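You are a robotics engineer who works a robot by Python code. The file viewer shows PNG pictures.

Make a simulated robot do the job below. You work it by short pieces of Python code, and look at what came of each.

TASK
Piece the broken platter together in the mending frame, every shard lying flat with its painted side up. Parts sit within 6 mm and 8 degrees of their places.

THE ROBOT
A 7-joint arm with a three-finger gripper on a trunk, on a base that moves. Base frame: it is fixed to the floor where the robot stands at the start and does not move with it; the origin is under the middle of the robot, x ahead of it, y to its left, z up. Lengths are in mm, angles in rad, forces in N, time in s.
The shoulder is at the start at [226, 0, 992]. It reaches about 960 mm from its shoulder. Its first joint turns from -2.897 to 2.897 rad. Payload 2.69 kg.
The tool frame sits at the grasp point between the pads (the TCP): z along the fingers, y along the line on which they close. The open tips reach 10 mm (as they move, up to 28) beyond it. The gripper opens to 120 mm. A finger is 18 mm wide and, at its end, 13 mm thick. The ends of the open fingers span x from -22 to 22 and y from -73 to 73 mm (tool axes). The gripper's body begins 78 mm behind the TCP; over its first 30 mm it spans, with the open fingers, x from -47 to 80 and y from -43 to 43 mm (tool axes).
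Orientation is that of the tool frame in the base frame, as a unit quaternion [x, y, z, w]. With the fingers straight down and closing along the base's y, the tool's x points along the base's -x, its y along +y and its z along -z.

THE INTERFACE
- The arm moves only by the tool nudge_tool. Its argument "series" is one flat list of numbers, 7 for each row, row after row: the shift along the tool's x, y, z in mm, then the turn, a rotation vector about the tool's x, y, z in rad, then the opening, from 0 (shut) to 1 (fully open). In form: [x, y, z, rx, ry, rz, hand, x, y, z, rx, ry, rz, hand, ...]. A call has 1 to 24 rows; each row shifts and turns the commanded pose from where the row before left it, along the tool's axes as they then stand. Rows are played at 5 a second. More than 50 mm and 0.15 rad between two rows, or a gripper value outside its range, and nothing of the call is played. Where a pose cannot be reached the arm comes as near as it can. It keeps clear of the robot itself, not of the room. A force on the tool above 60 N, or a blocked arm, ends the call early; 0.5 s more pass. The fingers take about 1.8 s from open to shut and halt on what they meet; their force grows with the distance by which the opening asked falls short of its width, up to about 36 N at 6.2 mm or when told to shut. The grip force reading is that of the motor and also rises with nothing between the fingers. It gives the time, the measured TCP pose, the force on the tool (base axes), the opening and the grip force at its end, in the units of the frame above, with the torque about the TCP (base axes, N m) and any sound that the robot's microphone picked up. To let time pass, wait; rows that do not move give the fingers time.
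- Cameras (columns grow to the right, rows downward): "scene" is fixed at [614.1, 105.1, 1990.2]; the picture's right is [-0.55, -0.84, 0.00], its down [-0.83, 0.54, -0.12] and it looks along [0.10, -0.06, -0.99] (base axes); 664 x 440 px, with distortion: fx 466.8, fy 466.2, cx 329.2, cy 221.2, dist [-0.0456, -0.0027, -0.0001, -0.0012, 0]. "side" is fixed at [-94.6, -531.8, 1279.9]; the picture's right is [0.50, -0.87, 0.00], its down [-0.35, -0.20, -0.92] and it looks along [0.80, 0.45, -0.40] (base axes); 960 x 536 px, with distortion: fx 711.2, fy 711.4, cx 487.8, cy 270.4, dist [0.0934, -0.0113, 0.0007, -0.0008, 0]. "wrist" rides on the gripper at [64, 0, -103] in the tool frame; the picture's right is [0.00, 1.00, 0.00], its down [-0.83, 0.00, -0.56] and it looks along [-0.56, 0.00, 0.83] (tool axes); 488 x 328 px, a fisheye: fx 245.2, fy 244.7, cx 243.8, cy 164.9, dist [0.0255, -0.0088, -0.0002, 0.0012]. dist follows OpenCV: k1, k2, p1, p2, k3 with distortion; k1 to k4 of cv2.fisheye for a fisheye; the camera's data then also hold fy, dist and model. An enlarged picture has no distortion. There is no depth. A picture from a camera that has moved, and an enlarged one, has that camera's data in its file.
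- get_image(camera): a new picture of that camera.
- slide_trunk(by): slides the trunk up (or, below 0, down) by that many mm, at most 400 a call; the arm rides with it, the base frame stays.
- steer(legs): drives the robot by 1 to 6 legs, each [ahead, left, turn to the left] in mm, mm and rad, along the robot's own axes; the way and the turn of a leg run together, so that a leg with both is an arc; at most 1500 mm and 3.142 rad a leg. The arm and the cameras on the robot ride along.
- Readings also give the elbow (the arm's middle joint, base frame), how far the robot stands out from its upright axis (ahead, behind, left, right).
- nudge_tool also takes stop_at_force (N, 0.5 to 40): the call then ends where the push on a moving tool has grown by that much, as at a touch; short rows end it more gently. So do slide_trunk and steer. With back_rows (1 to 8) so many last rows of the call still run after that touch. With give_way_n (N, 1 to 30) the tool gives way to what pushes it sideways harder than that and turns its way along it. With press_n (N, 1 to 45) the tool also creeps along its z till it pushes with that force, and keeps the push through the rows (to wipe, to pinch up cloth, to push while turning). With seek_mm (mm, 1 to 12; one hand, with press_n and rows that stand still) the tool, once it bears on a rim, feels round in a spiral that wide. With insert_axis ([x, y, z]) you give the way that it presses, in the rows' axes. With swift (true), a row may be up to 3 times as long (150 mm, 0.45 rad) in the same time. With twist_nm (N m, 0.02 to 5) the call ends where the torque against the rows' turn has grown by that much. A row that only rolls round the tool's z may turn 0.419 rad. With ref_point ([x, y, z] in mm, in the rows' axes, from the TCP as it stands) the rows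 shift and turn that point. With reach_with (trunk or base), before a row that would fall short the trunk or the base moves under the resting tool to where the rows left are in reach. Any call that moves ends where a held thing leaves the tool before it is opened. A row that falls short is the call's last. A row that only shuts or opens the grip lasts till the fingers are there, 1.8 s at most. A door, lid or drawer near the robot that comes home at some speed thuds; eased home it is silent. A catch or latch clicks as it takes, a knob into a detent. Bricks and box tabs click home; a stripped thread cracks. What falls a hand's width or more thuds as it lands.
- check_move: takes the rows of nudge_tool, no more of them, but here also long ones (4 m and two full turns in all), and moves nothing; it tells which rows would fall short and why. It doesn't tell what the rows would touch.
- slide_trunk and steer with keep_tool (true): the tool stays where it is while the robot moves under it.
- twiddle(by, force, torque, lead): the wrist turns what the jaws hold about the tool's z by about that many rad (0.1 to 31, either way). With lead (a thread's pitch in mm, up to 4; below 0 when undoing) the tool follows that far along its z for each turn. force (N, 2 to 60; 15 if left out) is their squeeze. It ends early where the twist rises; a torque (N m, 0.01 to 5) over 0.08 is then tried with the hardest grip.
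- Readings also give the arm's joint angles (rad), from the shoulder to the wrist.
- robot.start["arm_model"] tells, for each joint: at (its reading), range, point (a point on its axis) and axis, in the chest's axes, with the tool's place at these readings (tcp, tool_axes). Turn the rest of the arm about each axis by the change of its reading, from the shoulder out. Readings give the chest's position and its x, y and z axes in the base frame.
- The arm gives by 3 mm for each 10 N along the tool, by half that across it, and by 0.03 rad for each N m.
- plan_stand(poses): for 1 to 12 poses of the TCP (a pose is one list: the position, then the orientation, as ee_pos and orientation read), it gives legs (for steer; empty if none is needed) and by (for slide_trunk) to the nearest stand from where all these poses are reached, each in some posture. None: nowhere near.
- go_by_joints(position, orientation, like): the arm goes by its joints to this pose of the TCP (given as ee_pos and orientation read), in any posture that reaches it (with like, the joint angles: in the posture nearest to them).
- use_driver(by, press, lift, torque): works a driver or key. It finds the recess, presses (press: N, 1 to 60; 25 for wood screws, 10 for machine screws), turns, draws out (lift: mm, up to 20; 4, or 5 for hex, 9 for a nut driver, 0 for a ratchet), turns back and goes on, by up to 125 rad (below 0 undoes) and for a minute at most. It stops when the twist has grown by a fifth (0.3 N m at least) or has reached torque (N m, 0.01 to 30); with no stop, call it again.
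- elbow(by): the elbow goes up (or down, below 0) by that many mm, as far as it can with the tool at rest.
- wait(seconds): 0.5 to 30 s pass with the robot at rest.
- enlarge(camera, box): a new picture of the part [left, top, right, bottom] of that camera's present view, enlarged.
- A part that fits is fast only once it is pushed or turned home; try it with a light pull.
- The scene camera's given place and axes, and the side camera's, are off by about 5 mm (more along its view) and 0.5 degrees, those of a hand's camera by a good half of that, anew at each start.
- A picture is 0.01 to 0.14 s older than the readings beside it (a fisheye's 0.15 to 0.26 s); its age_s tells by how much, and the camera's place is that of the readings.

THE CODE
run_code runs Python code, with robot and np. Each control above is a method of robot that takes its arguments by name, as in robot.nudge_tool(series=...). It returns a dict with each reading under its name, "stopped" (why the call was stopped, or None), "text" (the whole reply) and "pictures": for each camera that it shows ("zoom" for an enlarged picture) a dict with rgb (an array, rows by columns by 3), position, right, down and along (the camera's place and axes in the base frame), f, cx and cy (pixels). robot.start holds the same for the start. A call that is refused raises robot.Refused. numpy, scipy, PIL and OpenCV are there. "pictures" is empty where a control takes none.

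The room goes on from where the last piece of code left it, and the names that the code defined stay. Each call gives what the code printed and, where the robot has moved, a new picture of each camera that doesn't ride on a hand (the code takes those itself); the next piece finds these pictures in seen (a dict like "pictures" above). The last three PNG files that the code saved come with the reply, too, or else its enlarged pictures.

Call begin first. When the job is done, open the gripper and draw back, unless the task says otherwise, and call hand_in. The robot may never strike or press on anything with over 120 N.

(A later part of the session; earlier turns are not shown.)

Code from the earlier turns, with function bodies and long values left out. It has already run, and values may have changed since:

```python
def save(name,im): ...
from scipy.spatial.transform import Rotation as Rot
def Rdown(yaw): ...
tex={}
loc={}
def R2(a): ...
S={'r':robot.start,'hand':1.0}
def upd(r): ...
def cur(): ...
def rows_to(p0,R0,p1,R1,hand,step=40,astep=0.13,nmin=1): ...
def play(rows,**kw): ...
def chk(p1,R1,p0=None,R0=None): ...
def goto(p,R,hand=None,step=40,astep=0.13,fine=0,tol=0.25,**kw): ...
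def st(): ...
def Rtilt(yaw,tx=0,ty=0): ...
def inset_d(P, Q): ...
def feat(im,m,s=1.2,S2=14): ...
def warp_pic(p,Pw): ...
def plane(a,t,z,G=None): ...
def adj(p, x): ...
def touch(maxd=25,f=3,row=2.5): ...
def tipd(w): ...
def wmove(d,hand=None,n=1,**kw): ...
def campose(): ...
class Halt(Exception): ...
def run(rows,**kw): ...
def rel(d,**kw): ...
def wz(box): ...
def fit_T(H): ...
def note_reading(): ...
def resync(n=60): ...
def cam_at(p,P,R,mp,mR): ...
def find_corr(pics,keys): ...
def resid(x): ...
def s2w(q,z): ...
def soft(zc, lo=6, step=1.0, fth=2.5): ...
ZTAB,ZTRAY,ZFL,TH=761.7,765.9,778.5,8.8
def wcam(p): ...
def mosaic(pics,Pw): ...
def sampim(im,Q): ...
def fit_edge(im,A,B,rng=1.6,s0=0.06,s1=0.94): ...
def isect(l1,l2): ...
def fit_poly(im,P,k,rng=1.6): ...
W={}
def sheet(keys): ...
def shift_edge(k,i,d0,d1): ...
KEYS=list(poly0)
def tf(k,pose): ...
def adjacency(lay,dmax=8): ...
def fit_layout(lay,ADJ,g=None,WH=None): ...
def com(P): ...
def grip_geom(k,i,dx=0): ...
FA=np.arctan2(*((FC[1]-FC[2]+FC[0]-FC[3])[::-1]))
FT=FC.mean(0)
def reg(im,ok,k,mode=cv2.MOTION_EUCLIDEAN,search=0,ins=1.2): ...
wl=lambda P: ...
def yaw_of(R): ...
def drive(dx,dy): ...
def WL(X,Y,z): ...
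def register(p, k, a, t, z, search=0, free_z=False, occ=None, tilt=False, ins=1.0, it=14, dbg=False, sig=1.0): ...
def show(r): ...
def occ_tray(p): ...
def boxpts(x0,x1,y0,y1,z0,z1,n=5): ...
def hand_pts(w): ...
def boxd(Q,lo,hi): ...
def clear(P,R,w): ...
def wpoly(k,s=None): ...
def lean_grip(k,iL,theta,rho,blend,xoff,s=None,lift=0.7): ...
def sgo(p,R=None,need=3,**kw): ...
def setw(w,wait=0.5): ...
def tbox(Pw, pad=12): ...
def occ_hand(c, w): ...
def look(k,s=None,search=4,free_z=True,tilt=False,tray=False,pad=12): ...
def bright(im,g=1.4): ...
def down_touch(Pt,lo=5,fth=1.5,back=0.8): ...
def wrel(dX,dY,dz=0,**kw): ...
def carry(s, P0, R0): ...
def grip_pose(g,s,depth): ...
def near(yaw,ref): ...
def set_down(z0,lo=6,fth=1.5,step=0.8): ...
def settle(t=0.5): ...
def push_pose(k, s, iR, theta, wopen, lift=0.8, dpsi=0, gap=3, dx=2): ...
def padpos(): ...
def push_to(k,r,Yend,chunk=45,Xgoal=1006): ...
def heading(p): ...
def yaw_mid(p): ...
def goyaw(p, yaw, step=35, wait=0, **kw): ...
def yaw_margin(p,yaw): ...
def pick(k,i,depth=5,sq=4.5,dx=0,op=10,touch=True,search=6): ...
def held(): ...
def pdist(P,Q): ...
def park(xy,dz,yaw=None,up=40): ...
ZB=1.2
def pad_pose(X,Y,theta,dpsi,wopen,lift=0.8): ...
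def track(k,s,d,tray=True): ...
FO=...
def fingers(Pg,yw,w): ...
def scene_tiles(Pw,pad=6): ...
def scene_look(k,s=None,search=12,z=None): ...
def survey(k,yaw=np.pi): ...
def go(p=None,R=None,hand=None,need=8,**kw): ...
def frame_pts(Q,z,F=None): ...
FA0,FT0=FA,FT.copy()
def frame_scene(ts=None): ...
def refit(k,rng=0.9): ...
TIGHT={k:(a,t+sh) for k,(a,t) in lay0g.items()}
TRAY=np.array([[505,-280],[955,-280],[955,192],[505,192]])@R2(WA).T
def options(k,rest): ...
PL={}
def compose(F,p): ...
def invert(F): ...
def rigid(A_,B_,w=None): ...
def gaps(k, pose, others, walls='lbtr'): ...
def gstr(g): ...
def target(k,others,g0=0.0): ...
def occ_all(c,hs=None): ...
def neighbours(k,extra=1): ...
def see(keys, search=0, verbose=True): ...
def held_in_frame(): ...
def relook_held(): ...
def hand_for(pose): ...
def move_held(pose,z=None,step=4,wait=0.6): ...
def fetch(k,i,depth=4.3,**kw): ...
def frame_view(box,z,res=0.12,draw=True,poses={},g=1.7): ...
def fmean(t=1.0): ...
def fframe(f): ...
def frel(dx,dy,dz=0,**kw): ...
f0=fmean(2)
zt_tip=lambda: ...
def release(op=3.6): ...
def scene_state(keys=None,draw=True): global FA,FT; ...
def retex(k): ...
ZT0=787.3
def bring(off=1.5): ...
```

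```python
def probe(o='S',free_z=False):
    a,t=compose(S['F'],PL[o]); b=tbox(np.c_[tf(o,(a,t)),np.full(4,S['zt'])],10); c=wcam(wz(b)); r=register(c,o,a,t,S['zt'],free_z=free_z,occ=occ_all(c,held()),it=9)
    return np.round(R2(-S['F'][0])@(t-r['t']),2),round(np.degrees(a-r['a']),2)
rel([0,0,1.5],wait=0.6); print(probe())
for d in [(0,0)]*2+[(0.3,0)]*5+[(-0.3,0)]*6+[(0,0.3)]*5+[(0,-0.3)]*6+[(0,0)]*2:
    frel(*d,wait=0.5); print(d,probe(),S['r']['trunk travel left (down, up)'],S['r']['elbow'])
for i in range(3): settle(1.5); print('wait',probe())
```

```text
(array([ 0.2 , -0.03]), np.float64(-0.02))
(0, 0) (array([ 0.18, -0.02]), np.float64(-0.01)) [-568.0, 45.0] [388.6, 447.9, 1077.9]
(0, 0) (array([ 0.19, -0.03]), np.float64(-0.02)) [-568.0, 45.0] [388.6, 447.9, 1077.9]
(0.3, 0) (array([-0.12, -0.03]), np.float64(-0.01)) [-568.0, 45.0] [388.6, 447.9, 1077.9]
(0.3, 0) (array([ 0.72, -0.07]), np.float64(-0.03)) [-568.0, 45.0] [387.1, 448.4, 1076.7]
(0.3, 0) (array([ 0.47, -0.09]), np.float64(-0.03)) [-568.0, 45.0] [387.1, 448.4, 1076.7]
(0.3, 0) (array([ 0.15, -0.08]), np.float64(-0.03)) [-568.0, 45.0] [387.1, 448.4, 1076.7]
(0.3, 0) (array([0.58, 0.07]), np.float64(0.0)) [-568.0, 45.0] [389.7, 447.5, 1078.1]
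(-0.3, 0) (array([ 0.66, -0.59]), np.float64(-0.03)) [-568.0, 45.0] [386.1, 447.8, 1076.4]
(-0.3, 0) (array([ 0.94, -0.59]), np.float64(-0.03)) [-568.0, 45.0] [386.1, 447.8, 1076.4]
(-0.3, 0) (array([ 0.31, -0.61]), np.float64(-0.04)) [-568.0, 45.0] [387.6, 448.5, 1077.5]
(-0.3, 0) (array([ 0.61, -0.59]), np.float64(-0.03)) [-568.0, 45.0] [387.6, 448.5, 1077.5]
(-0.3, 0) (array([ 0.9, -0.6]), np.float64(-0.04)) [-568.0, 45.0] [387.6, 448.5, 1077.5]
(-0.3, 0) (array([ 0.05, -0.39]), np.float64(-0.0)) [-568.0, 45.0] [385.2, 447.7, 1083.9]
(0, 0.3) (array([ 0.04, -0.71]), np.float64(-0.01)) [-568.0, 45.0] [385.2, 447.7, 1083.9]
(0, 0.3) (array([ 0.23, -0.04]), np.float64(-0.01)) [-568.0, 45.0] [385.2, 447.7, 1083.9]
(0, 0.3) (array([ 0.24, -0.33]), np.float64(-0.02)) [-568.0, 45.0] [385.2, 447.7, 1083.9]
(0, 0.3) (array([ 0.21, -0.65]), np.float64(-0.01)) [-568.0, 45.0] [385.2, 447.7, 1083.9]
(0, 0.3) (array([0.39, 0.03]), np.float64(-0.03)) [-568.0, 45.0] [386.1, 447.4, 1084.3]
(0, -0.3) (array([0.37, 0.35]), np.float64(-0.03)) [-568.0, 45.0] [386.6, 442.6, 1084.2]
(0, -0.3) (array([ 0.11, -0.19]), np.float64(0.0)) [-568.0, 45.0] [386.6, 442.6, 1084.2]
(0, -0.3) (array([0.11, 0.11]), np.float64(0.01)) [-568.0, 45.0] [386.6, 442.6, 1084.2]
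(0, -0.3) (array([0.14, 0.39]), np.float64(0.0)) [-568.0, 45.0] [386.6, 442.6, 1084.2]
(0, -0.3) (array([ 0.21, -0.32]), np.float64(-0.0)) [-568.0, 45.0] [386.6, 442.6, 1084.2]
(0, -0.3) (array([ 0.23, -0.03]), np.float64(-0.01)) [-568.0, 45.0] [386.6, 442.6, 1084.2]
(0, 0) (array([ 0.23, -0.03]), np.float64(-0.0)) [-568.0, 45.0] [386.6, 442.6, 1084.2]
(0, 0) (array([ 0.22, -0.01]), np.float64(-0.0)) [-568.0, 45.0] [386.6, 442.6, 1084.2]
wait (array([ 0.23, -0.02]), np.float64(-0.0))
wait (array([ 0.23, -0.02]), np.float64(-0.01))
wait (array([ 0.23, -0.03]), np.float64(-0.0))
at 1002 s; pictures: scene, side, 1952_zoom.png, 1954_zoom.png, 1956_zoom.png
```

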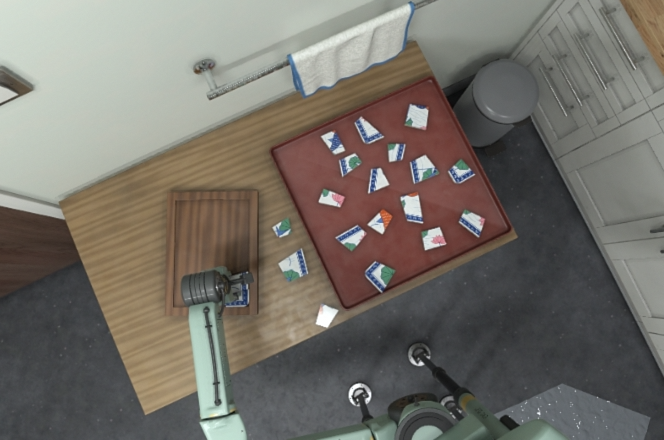

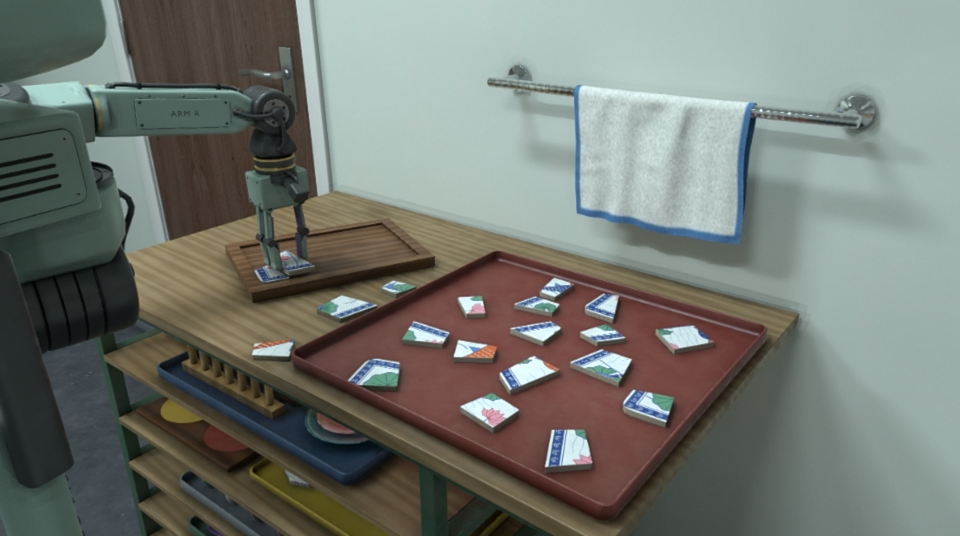

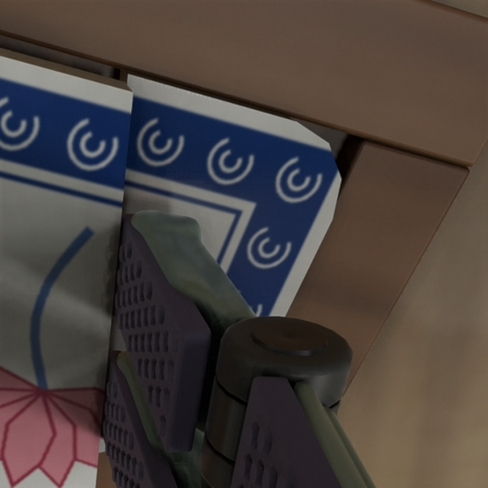

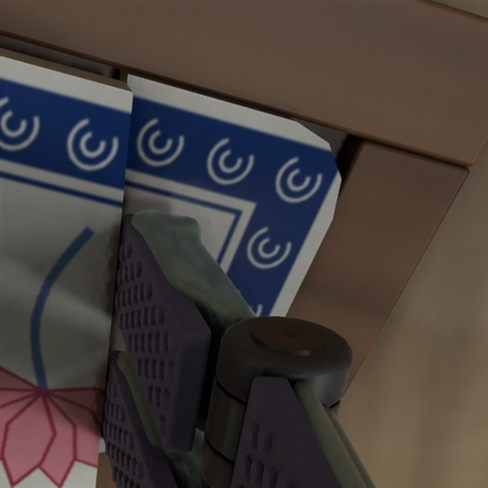

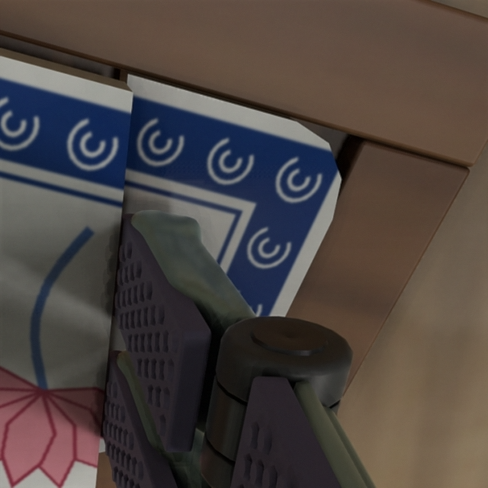

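```python
def near_gap(k,others):
    g=gaps(k,held_in_frame(),others,walls='lb'); d={}
    for n,v in g: d.setdefault(n,[]).append(v)
    return g,{n:min(v) for n,v in d.items()}
def lower(off=1.3,clr=1.0):
    k=S['held']['k']; S['f0']=fmean(2.0); z=S['zt']-ZB+clr+tipd(S['r']['gripper_width'])
    g=gaps(k,held_in_frame(),PL)
    for i in range(4):
        if min(v for n,v in g)>min(0.55,off*0.45): break
        move_held(target(k,PL,off)); nb=see(neighbours(k),verbose=False); g=gaps(k,held_in_frame(),{**PL,**nb}); print('  again:',gstr(g))
    while S['P'][2]>z+0.01:
        go([S['P'][0],S['P'][1],max(z,S['P'][2]-2.2)],wait=0.5); f=np.array(S['r']['force'])-S['f0']
        if f[2]>2.8: rel([0,0,2]); raise Halt('blocked going down, %.1f above, F %s'%(S['P'][2]-2-z,f))
    nb=see(neighbours(k)); print('  low:',gstr(gaps(k,held_in_frame(),{**PL,**nb})),'F',np.round(fframe(f),1)); PL.update(nb); 
def seat(press=0.35,tries=3):
    k=S['held']['k']
    for i in range(tries):
        move_held(target(k,PL,-press),step=1.0); f=fframe(fmean(1.5)-S['f0']); d=relook_held(); nb=see(neighbours(k),verbose=False); PL.update(nb)
        g,m=near_gap(k,PL); print('  seat:',gstr(gaps(k,held_in_frame(),PL)),'F',np.round(f,1),'slip %.2f'%d)
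        if max(m.values())<0.22 or np.hypot(*f[:2])>5: break
def finish():
    k=S['held']['k']; release(); rel([0,0,14],step=5,wait=0.6); setw(100,0.6)
    nb=see([k]+neighbours(k)); PL.update(nb); print('  wrist:',gstr(gaps(k,PL[k],PL))); save('w.png',bright(wz([90,10,400,260])['rgb'],1.6)); rel([0,0,40])
see(neighbours('E')); lower(); seat()
save('a.png',frame_view([-150,-110,-50,10],S['zt'],res=0.12,poses={'S':PL['S']}))
```

```text
see zt 787.72 [0.] {'S': '0.00(v0.4)'}
   see zt 787.84 [0.] {'S': '0.00(v0.4)'}
  low: S:0.66/0.88 b:1.12/1.42 F [ 0.1 -0.5  0.3]
  seat: S:0.08/-0.06 b:0.17/0.25 F [1.8 0.8 0. ] slip 0.01
at 1011 s; pictures: scene, side, a.png
```

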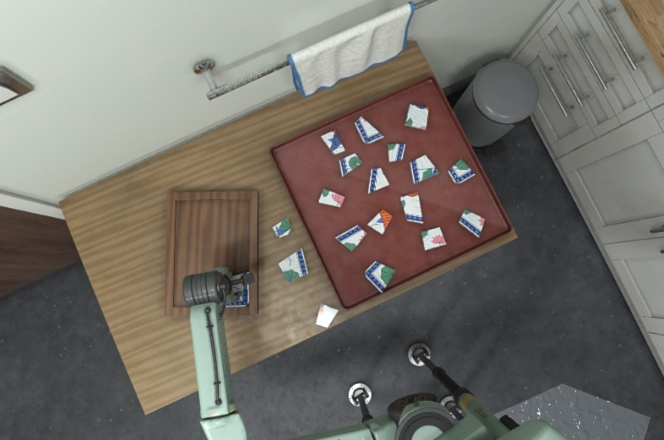

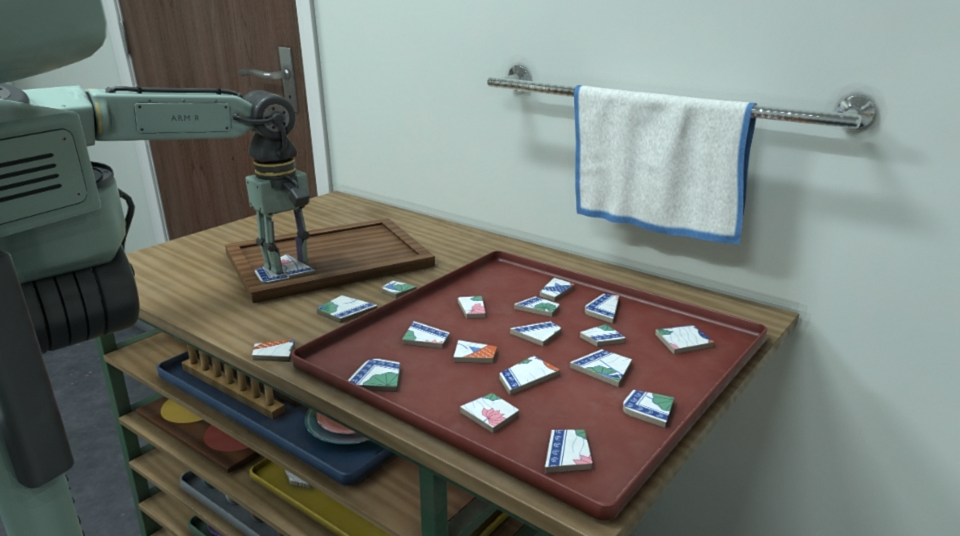

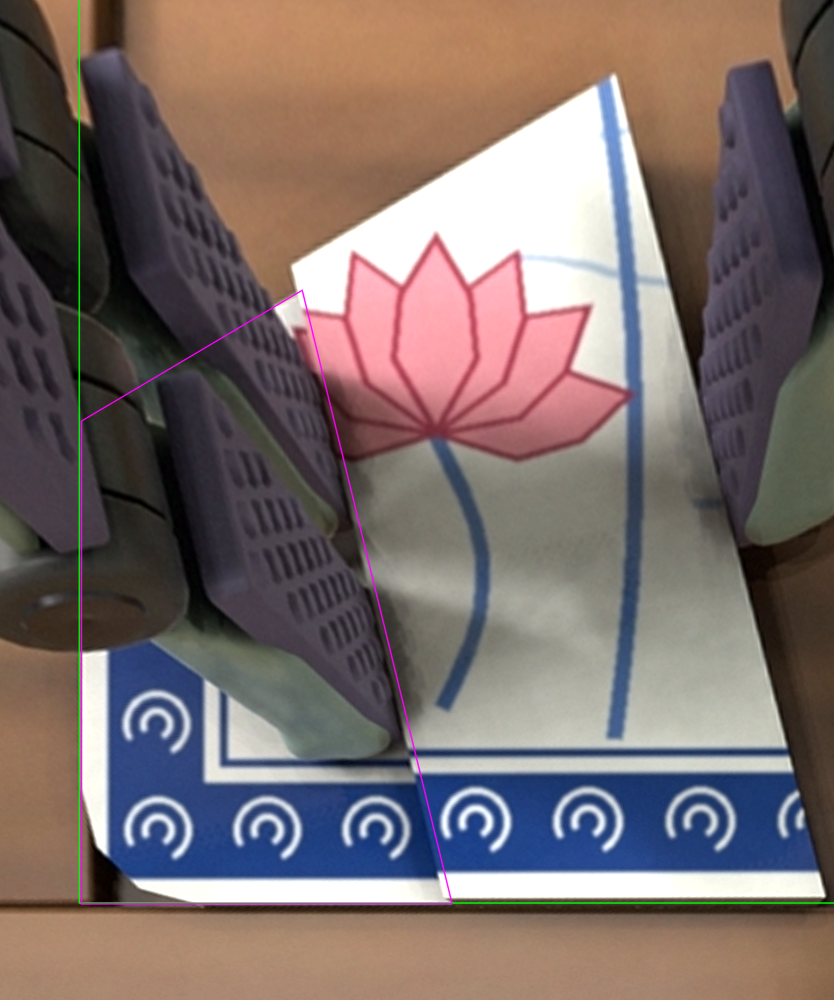

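```python
def report():
    for k in PL: print('   ',k,gstr(gaps(k,PL[k],{o:PL[o] for o in list(PL)[:list(PL).index(k)]})),'| off tight',np.round(PL[k][1]-TIGHT[k][1],2),'%.2f'%np.degrees((PL[k][0]-TIGHT[k][0]+np.pi)%(2*np.pi)-np.pi))
def away(): goyaw([690,-200,860],np.pi*0.8,wait=0.5)
finish(); away(); scene_state(); report()
```

```text
released E shift [0.38 0.77] turn -0.26 z-zt 0.14 slope [0.005 0.003] cc 0.98
   see zt 787.73 [ 0.21 -0.28] {'E': '0.51(v1.0)', 'S': '0.44(v1.0)'}
  wrist: S:0.29/-0.01 b:0.56/0.64
  frame 0.00 deg [0.08 0.06] cc 0.99 | changes {'S': 0.42, 'E': 0.62}
    S l:0.20/0.21 b:-0.13/-0.05 | off tight [ 0.09 -0.09] 0.16
    E S:0.24/-0.09 b:0.02/0.02 | off tight [ 0.01 -0.01] 0.01
at 1020 s; pictures: scene, side, w.png, state.png
```

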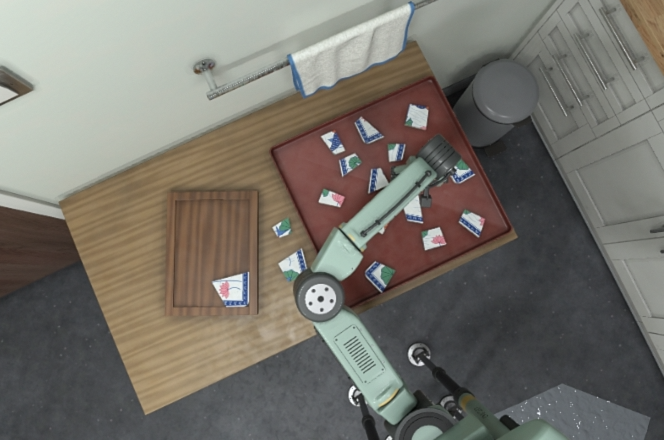

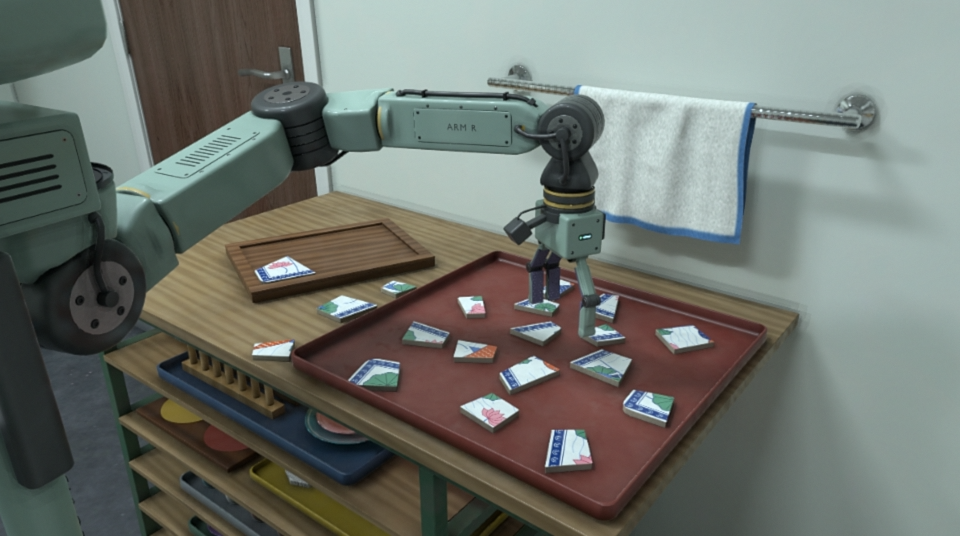

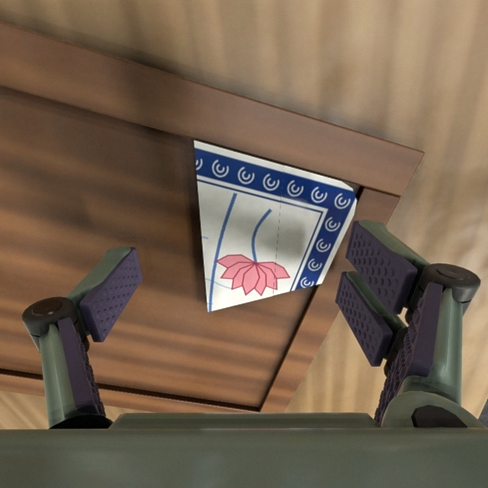

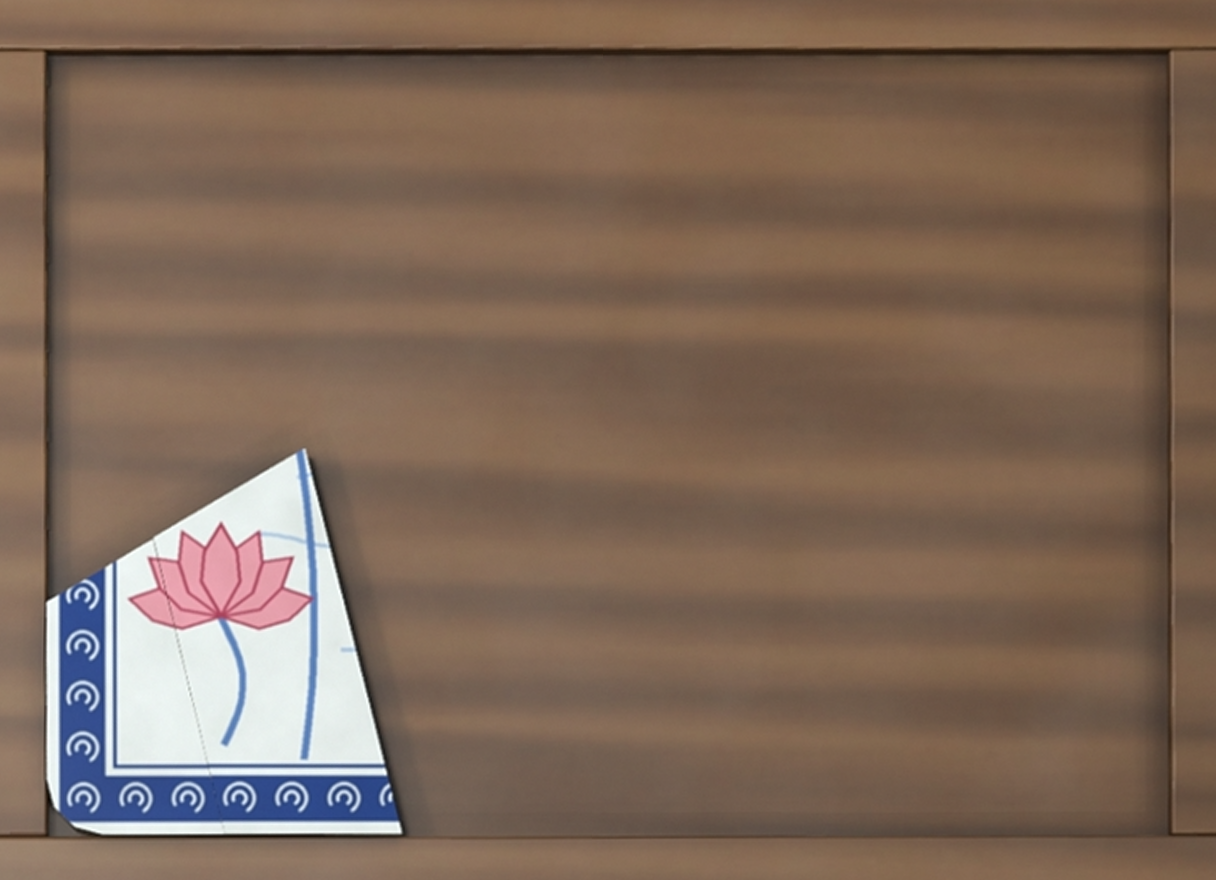

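```python
def finish():
    k=S['held']['k']; before=held_in_frame(); r=release(); PL[k]=before; rel([0,0,14],step=5); rel([0,0,40]); return r
def clr_check(k,i,op,dx=0):
    g=grip_geom(k,i,dx); Pg,yw=grip_pose(g,W[k],4); fs=fingers(Pg,yw,g['w']+op)
    return round(min([pdist(f,wpoly(j)) for f in fs for j in KEYS if j!=k and j not in PL]+[99]),1),round(min(inset_d(TRAY,f).min() for f in fs),1)
def do(k,i,**kw):
    fetch(k,i,**kw); bring(1.5); lower(); seat(); finish(); away(); scene_state(neighbours(k)+[k]); report()
goyaw([650,-250,860],np.pi*0.8)
for k in 'FB': r=scene_look(k,z=774.7); print(show(r)); W[k]=r
print(clr_check('F',2,6),clr_check('F',2,8)); assert clr_check('F',2,6)[0]>2
do('F',2,op=6)
```

```text
a -0.06 t [833.28 -99.59] z 774.70 sl [0. 0.] cc 1.00 vis 1.00
a -14.08 t [903.92 -94.49] z 774.70 sl [0. 0.] cc 1.00 vis 1.00
(np.float64(2.6), np.float64(81.4)) (np.float64(1.6), np.float64(80.4))
F touch None w 38.4 38.1 grip 20.8 F [-0.3, -0.3, 0.5] | a 0.20 t [832.39 -99.23] z 775.74 sl [0. 0.] cc 0.99 vis 1.00 | a 0.32 t [832.26 -99.89] z 776.36 sl [-0.002  0.01 ] cc 0.99 vis 0.98
  lifted: slip [0.06 0.03] 0.19 [-0.001  0.009] grip 20.2
  depth in hand 4.74
  held moved 0.06 grip 20.4
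   ( E not used None )
   see zt 787.40 [0.] {'S': '0.00(v0.4)'}
   ( E not used None )
   see zt 787.50 [0.] {'S': '0.00(v0.4)'}
  hover: E:1.93/2.01 b:2.03/1.91
   ( E not used None )
   see zt 786.82 [0.] {'S': '0.00(v0.4)'}
  low: E:1.89/1.97 b:1.54/1.42 F [-1.3 -0.8 -0.1]
  seat: E:0.08/-0.15 b:-0.36/-0.18 F [ 2.6  0.3 -0.7] slip 0.04
  released F shift [0.88 0.11] turn -1.06 z-zt 3.18 slope [-0.06  -0.114] cc 0.95
  frame 0.00 deg [0.07 0.06] cc 0.99 | changes {'E': 0.25, 'S': 0.01, 'F': 1.35}
    S l:0.19/0.19 b:-0.13/-0.06 | off tight [ 0.08 -0.09] 0.16
    E S:0.01/-0.17 b:-0.08/0.00 | off tight [-0.14 -0.08] 0.12
    F E:0.70/1.36 b:0.54/-0.06 | off tight [0.85 0.31] -0.67
at 1058 s; pictures: scene, side, state.png
```

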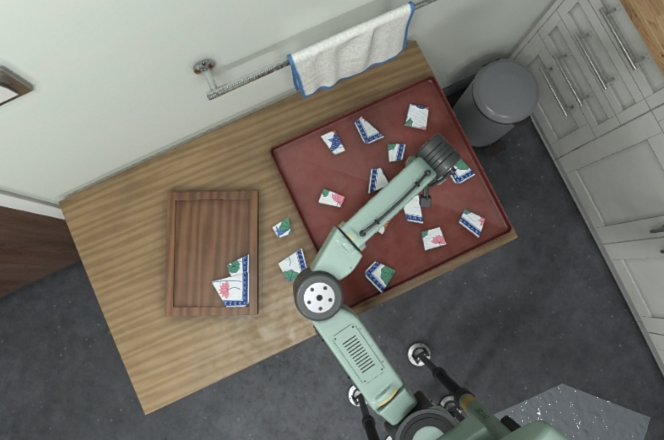

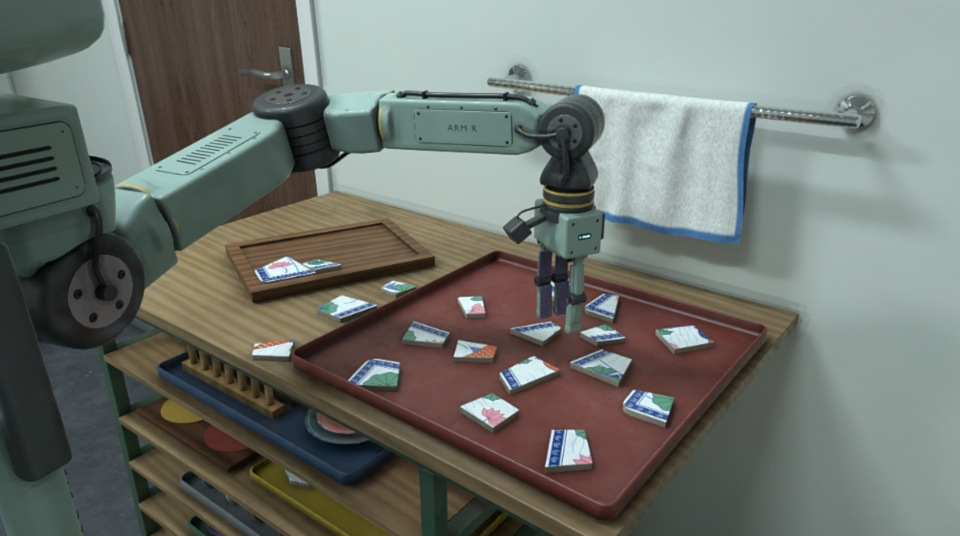

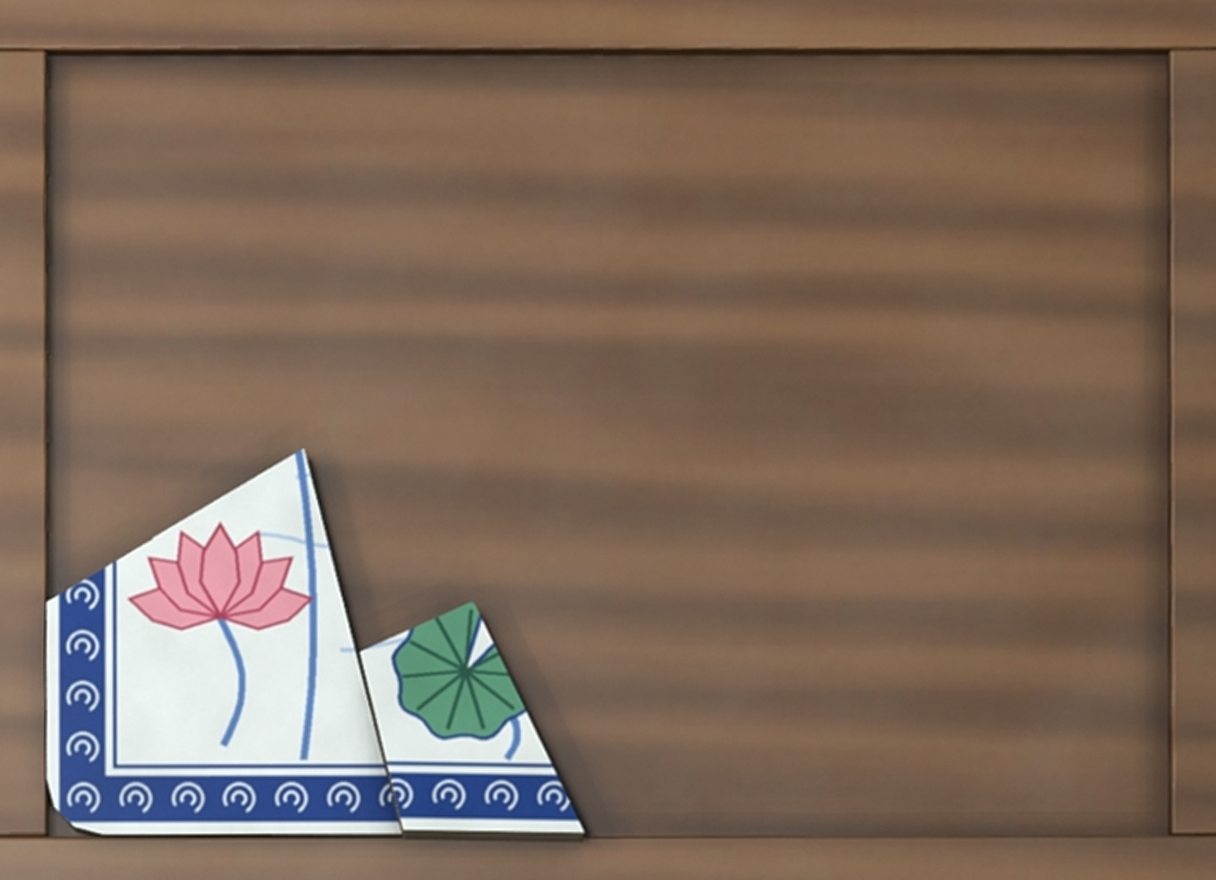

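```python
def pusher_pose(q,n,zlow,pair,w,roll):
    # q: frame point of the pad's lower inner edge, n: way of the push (frame), zlow: lowest point of the finger (true height)
    nw=R2(S['F'][0])@np.array(n,float); y=-nw if pair else nw; psi=np.arctan2(y[0],-y[1]); sg=1 if pair else -1
    R=Rdown(psi)@Rot.from_rotvec([sg*roll,0,0]).as_matrix()
    P=np.r_[S['F'][1]+R2(S['F'][0])@np.array(q,float),zlow+13*np.sin(roll)]-R@np.array([0,sg*w/2,tipd(w)]); return P,R
def ztop(): return S['zt']-ZB
def push_in(q,n,h,pair,keys,w=70,roll=0.0,start=3.0,over=0.5,fmax=2.5,use=None):
    # h: lowest finger point below the top of the flat shards. Pad goes from start mm before q to over mm past it.
    n=np.array(n,float)/np.linalg.norm(n); q=np.array(q,float)
    if S['P'][2]>835 or 'F' not in S: S['F']=(FA,FT.copy()); S['zt']=ZT0
    P,R=pusher_pose(q-n*start,n,ztop()-h,pair,w,roll); setw(w,0)
    if S['P'][2]<P[2]+15: go([S['P'][0],S['P'][1],P[2]+18],step=8)
    goyaw([P[0],P[1],max(S['P'][2],P[2]+22)],yaw_of(R),step=25); go(P+[0,0,18],R,step=10,wait=0.7)
    see(use or keys,search=6,verbose=False); P,R=pusher_pose(q-n*start,n,ztop()-h,pair,w,roll); go(P+[0,0,h+2.5+S.get('extra',0)],R,step=6,wait=0.6)
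    see(use or keys,verbose=False); P,R=pusher_pose(q-n*start,n,ztop()-h,pair,w,roll); f0=fmean(2)
    while S['P'][2]>P[2]+0.01:
        go([P[0],P[1],max(P[2],S['P'][2]-2.5)],R,wait=0.5); f=np.array(S['r']['force'])-f0
        if f[2]>2.8: rel([0,0,6]); raise Halt('pusher blocked %s'%f)
    d=np.r_[R2(S['F'][0])@n,0]; s=-start+max(0,start-1.2); go(P+d*(s+start),step=1.5)
    while s<over-0.01:
        s=min(over,s+0.9); go(P+d*(s+start)); f=fmean(1.2)-f0; print('   push %.1f'%s,np.round(fframe(f),1))
        if -f@d>fmax: break
    go(P,step=1.5); rel([0,0,h+12],step=5,wait=0.6)
def edge_of(k,i,pose=None,s=0.5):
    P=tf(k,TIGHT[k] if pose is None else pose); A,B=P[i],P[(i+1)%4]; u=(B-A)/np.linalg.norm(B-A); return A+s*(B-A),np.array([-u[1],u[0]])
def flat(k):
    a,t=compose(S['F'],PL[k]); r=look(k,dict(a=a,t=t,z=S['zt']),search=3,tilt=True); print('  ',k,'z-zt %.2f'%(r['z']-S['zt']),'slope',np.round(r['sl'],3),'cc %.2f vis %.1f'%(r['cc'],r['vis'])); return r
q,n=edge_of('F',3); S['extra']=7
push_in(q,n,1.5,False,'ES',w=90,start=4,over=1.2); S['extra']=0; flat('F')
save('w.png',bright(wz([90,10,400,260])['rgb'],1.6))
```

```text
push -0.3 [-1.  -0.5  0.6]
   push 0.6 [ 0.1 -0.8  0.3]
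   push 1.2 [-0.1 -1.3  0.7]
   F z-zt -0.62 slope [-0.002  0.005] cc 0.97 vis 1.0
at 1082 s; pictures: scene, side, w.png
```

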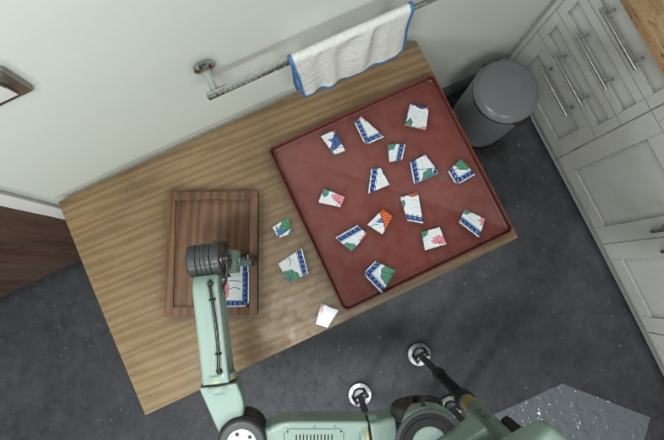

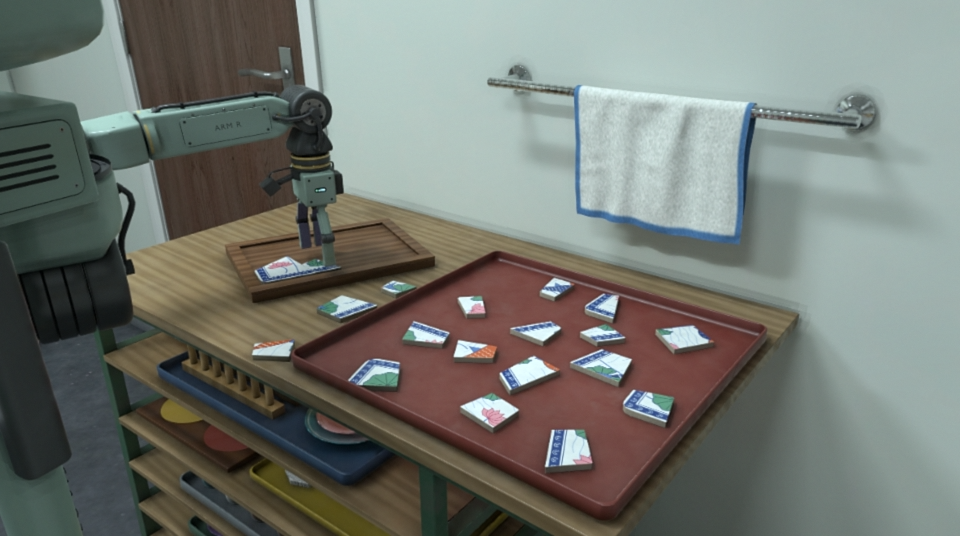

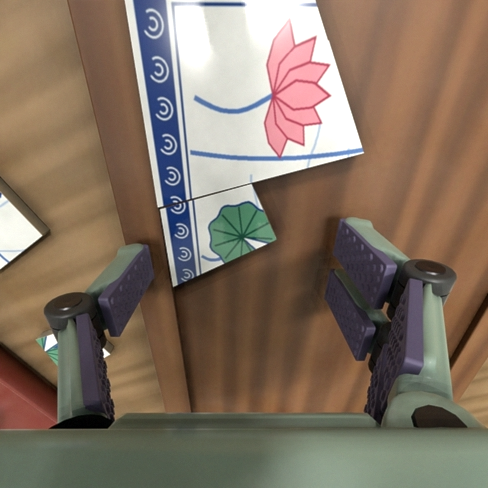

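```python
r=flat('F'); PL['F']=compose(invert(S['F']),(r['a'],r['t'])); print(gstr(gaps('F',PL['F'],PL)))
def snug(k,i,s=0.5,pair=True,start=4,over=0.6,use=None):
    q,n=edge_of(k,i,s=s); push_in(q,n,6,pair,use or neighbours(k),w=75,roll=np.radians(7),start=start,over=over)
snug('F',0,start=4.5); go(S['P']+[0,0,35],Rdown(yaw_of(S['R']))); away(); scene_state(); report()
```

```text
F z-zt -0.62 slope [-0.002  0.005] cc 0.97 vis 1.0
E:0.69/0.03 b:0.54/1.22
   push -0.3 [0.6 0.3 0.7]
   push 0.6 [1.2 1.  0.3]
  frame 0.00 deg [0.07 0.06] cc 0.99 | changes {'S': 0.01, 'E': 0.02, 'F': 0.45}
    S l:0.19/0.20 b:-0.14/-0.06 | off tight [ 0.08 -0.09] 0.17
    E S:0.01/-0.17 b:-0.06/0.03 | off tight [-0.15 -0.07] 0.13
    F E:0.27/0.08 b:0.68/0.92 | off tight [-0.11  0.68] 0.40
at 1106 s; pictures: scene, side, state.png
```

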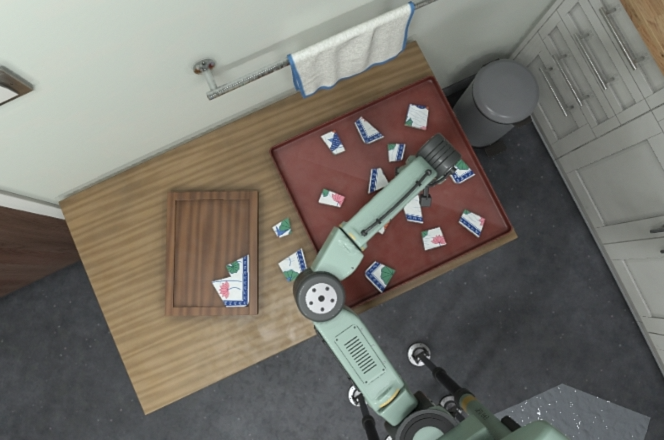

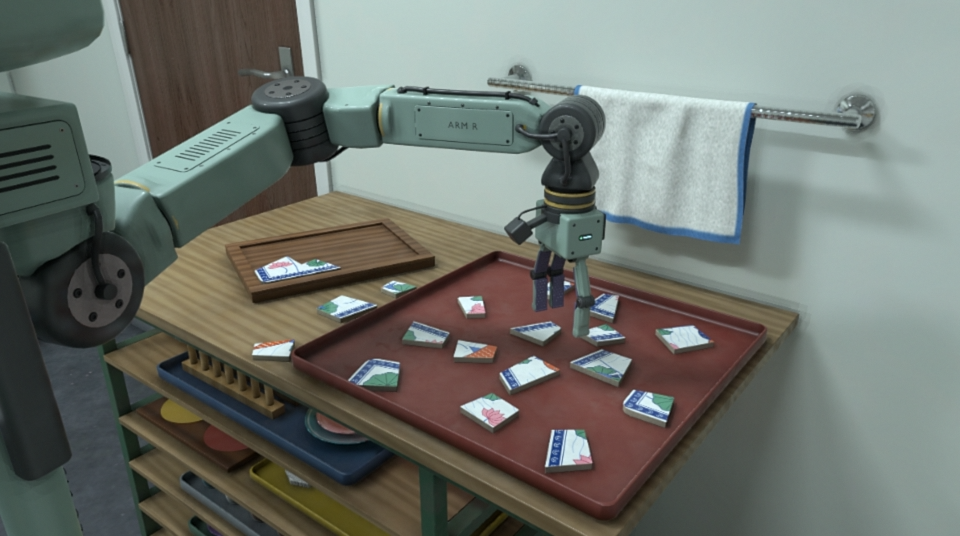

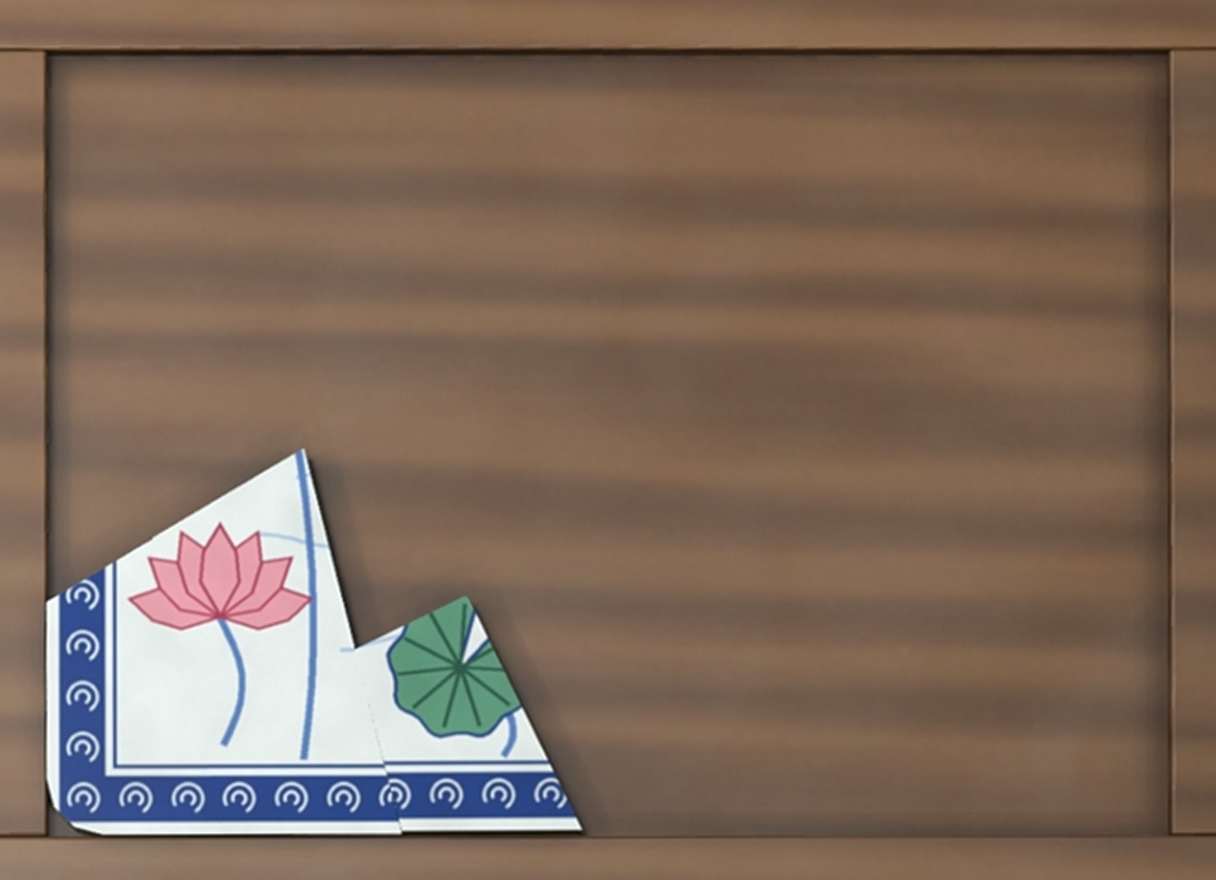

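```python
def push_in(q,n,h,pair,keys,w=70,roll=0.0,start=3.0,over=0.5,fmax=2.5,use=None,m=None):
    n=np.array(n,float)/np.linalg.norm(n); q=np.array(q,float); m=n if m is None else np.array(m,float)/(np.array(m,float)@n)
    if S['P'][2]>835 or 'F' not in S: S['F']=(FA,FT.copy()); S['zt']=ZT0
    pp=lambda: pusher_pose(q-n*(start-1.5)-m*1.5,n,ztop()-h,pair,w,roll)
    P,R=pp(); setw(w,0)
    if S['P'][2]<P[2]+15: go([S['P'][0],S['P'][1],P[2]+18],step=8)
    goyaw([P[0],P[1],max(S['P'][2],P[2]+24)],yaw_of(R),step=25); go(P+[0,0,18],R,step=10,wait=0.7)
    see(use or keys,search=6,verbose=False); P,R=pp(); go(P+[0,0,h+2.5+S.get('extra',0)],R,step=6,wait=0.6)
    see(use or keys,verbose=False); P,R=pp(); f0=fmean(2)
    while S['P'][2]>P[2]+0.01:
        go([P[0],P[1],max(P[2],S['P'][2]-2.5)],R,wait=0.5); f=np.array(S['r']['force'])-f0
        if f[2]>2.8: rel([0,0,6]); raise Halt('pusher blocked %s'%f)
    w3=lambda v:np.r_[R2(S['F'][0])@v,0]; P1=P+w3(n*(start-1.5)); go(P1,step=1.5); s=-1.5
    while s<over-0.01:
        s=min(over,s+1.0); go(P1+w3(m)*(s+1.5)); f=fmean(1.2)-f0; print('   push %.1f'%s,np.round(fframe(f),1))
        if -f@w3(n)>fmax: break
    rel(-w3(n)*2.5,step=1.5); rel([0,0,h+12],step=5,wait=0.6)
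def snug(k,i,s=0.5,pair=True,start=4,over=1.0,use=None,m=None):
    q,n=edge_of(k,i,s=s); push_in(q,n,6,pair,use or neighbours(k),w=75,roll=np.radians(7),start=start,over=over,m=m)
def up(): go(S['P']+[0,0,35],Rdown(yaw_of(S['R'])))
def lower(off=1.3,tgt=None):
    k=S['held']['k']; S['f0']=fmean(2.0); w=S['r']['gripper_width']; tg=tgt or (lambda:target(k,PL,off))
    g=gaps(k,held_in_frame(),PL)
    for i in range(4):
        if min(v for n,v in g)>min(0.55,off*0.45): break
        move_held(tg()); nb=see(neighbours(k),verbose=False); g=gaps(k,held_in_frame(),{**PL,**nb}); print('  again:',gstr(g))
    tip=lambda: S['P'][2]-tipd(w)-ztop()
    while tip()>-1.6:
        rel([0,0,-(2.0 if tip()>3.2 else 0.9)]); f=fmean(0.8)-S['f0']
        if f[2]>1.8:
            f=(f+fmean(1.2)-S['f0'])/2
            if f[2]<1.5: continue
            if tip()+f[2]/2.9>1.5: t=tip()+f[2]/2.9; rel([0,0,2.5]); raise Halt('blocked going down, tips %.1f above, F %s'%(t,f))
            break
    t=tip(); nb=see(neighbours(k)); PL.update(nb); print('  low: tips %.1f'%t,gstr(gaps(k,held_in_frame(),PL)),'F',np.round(fframe(f),1),'held top above %.1f'%(held()['z']-S['zt']))
snug('F',1,s=1-27.5/30.6,start=4,m=(0.1,-1)); up(); away(); scene_state(); report()
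```

```text
push -0.5 [ 0.3 -0.6 -1. ]
   push 0.5 [-0.1  1.3  0.2]
   push 1.0 [ 0.2  1.  -0.5]
  frame 0.00 deg [0.07 0.06] cc 0.99 | changes {'S': 0.0, 'E': 0.01, 'F': 1.52}
    S l:0.19/0.20 b:-0.14/-0.06 | off tight [ 0.08 -0.09] 0.16
    E S:0.01/-0.18 b:-0.06/0.02 | off tight [-0.15 -0.07] 0.12
    F E:1.65/0.08 b:0.29/1.86 | off tight [0.62 0.64] 2.09
at 1133 s; pictures: scene, side, state.png
```

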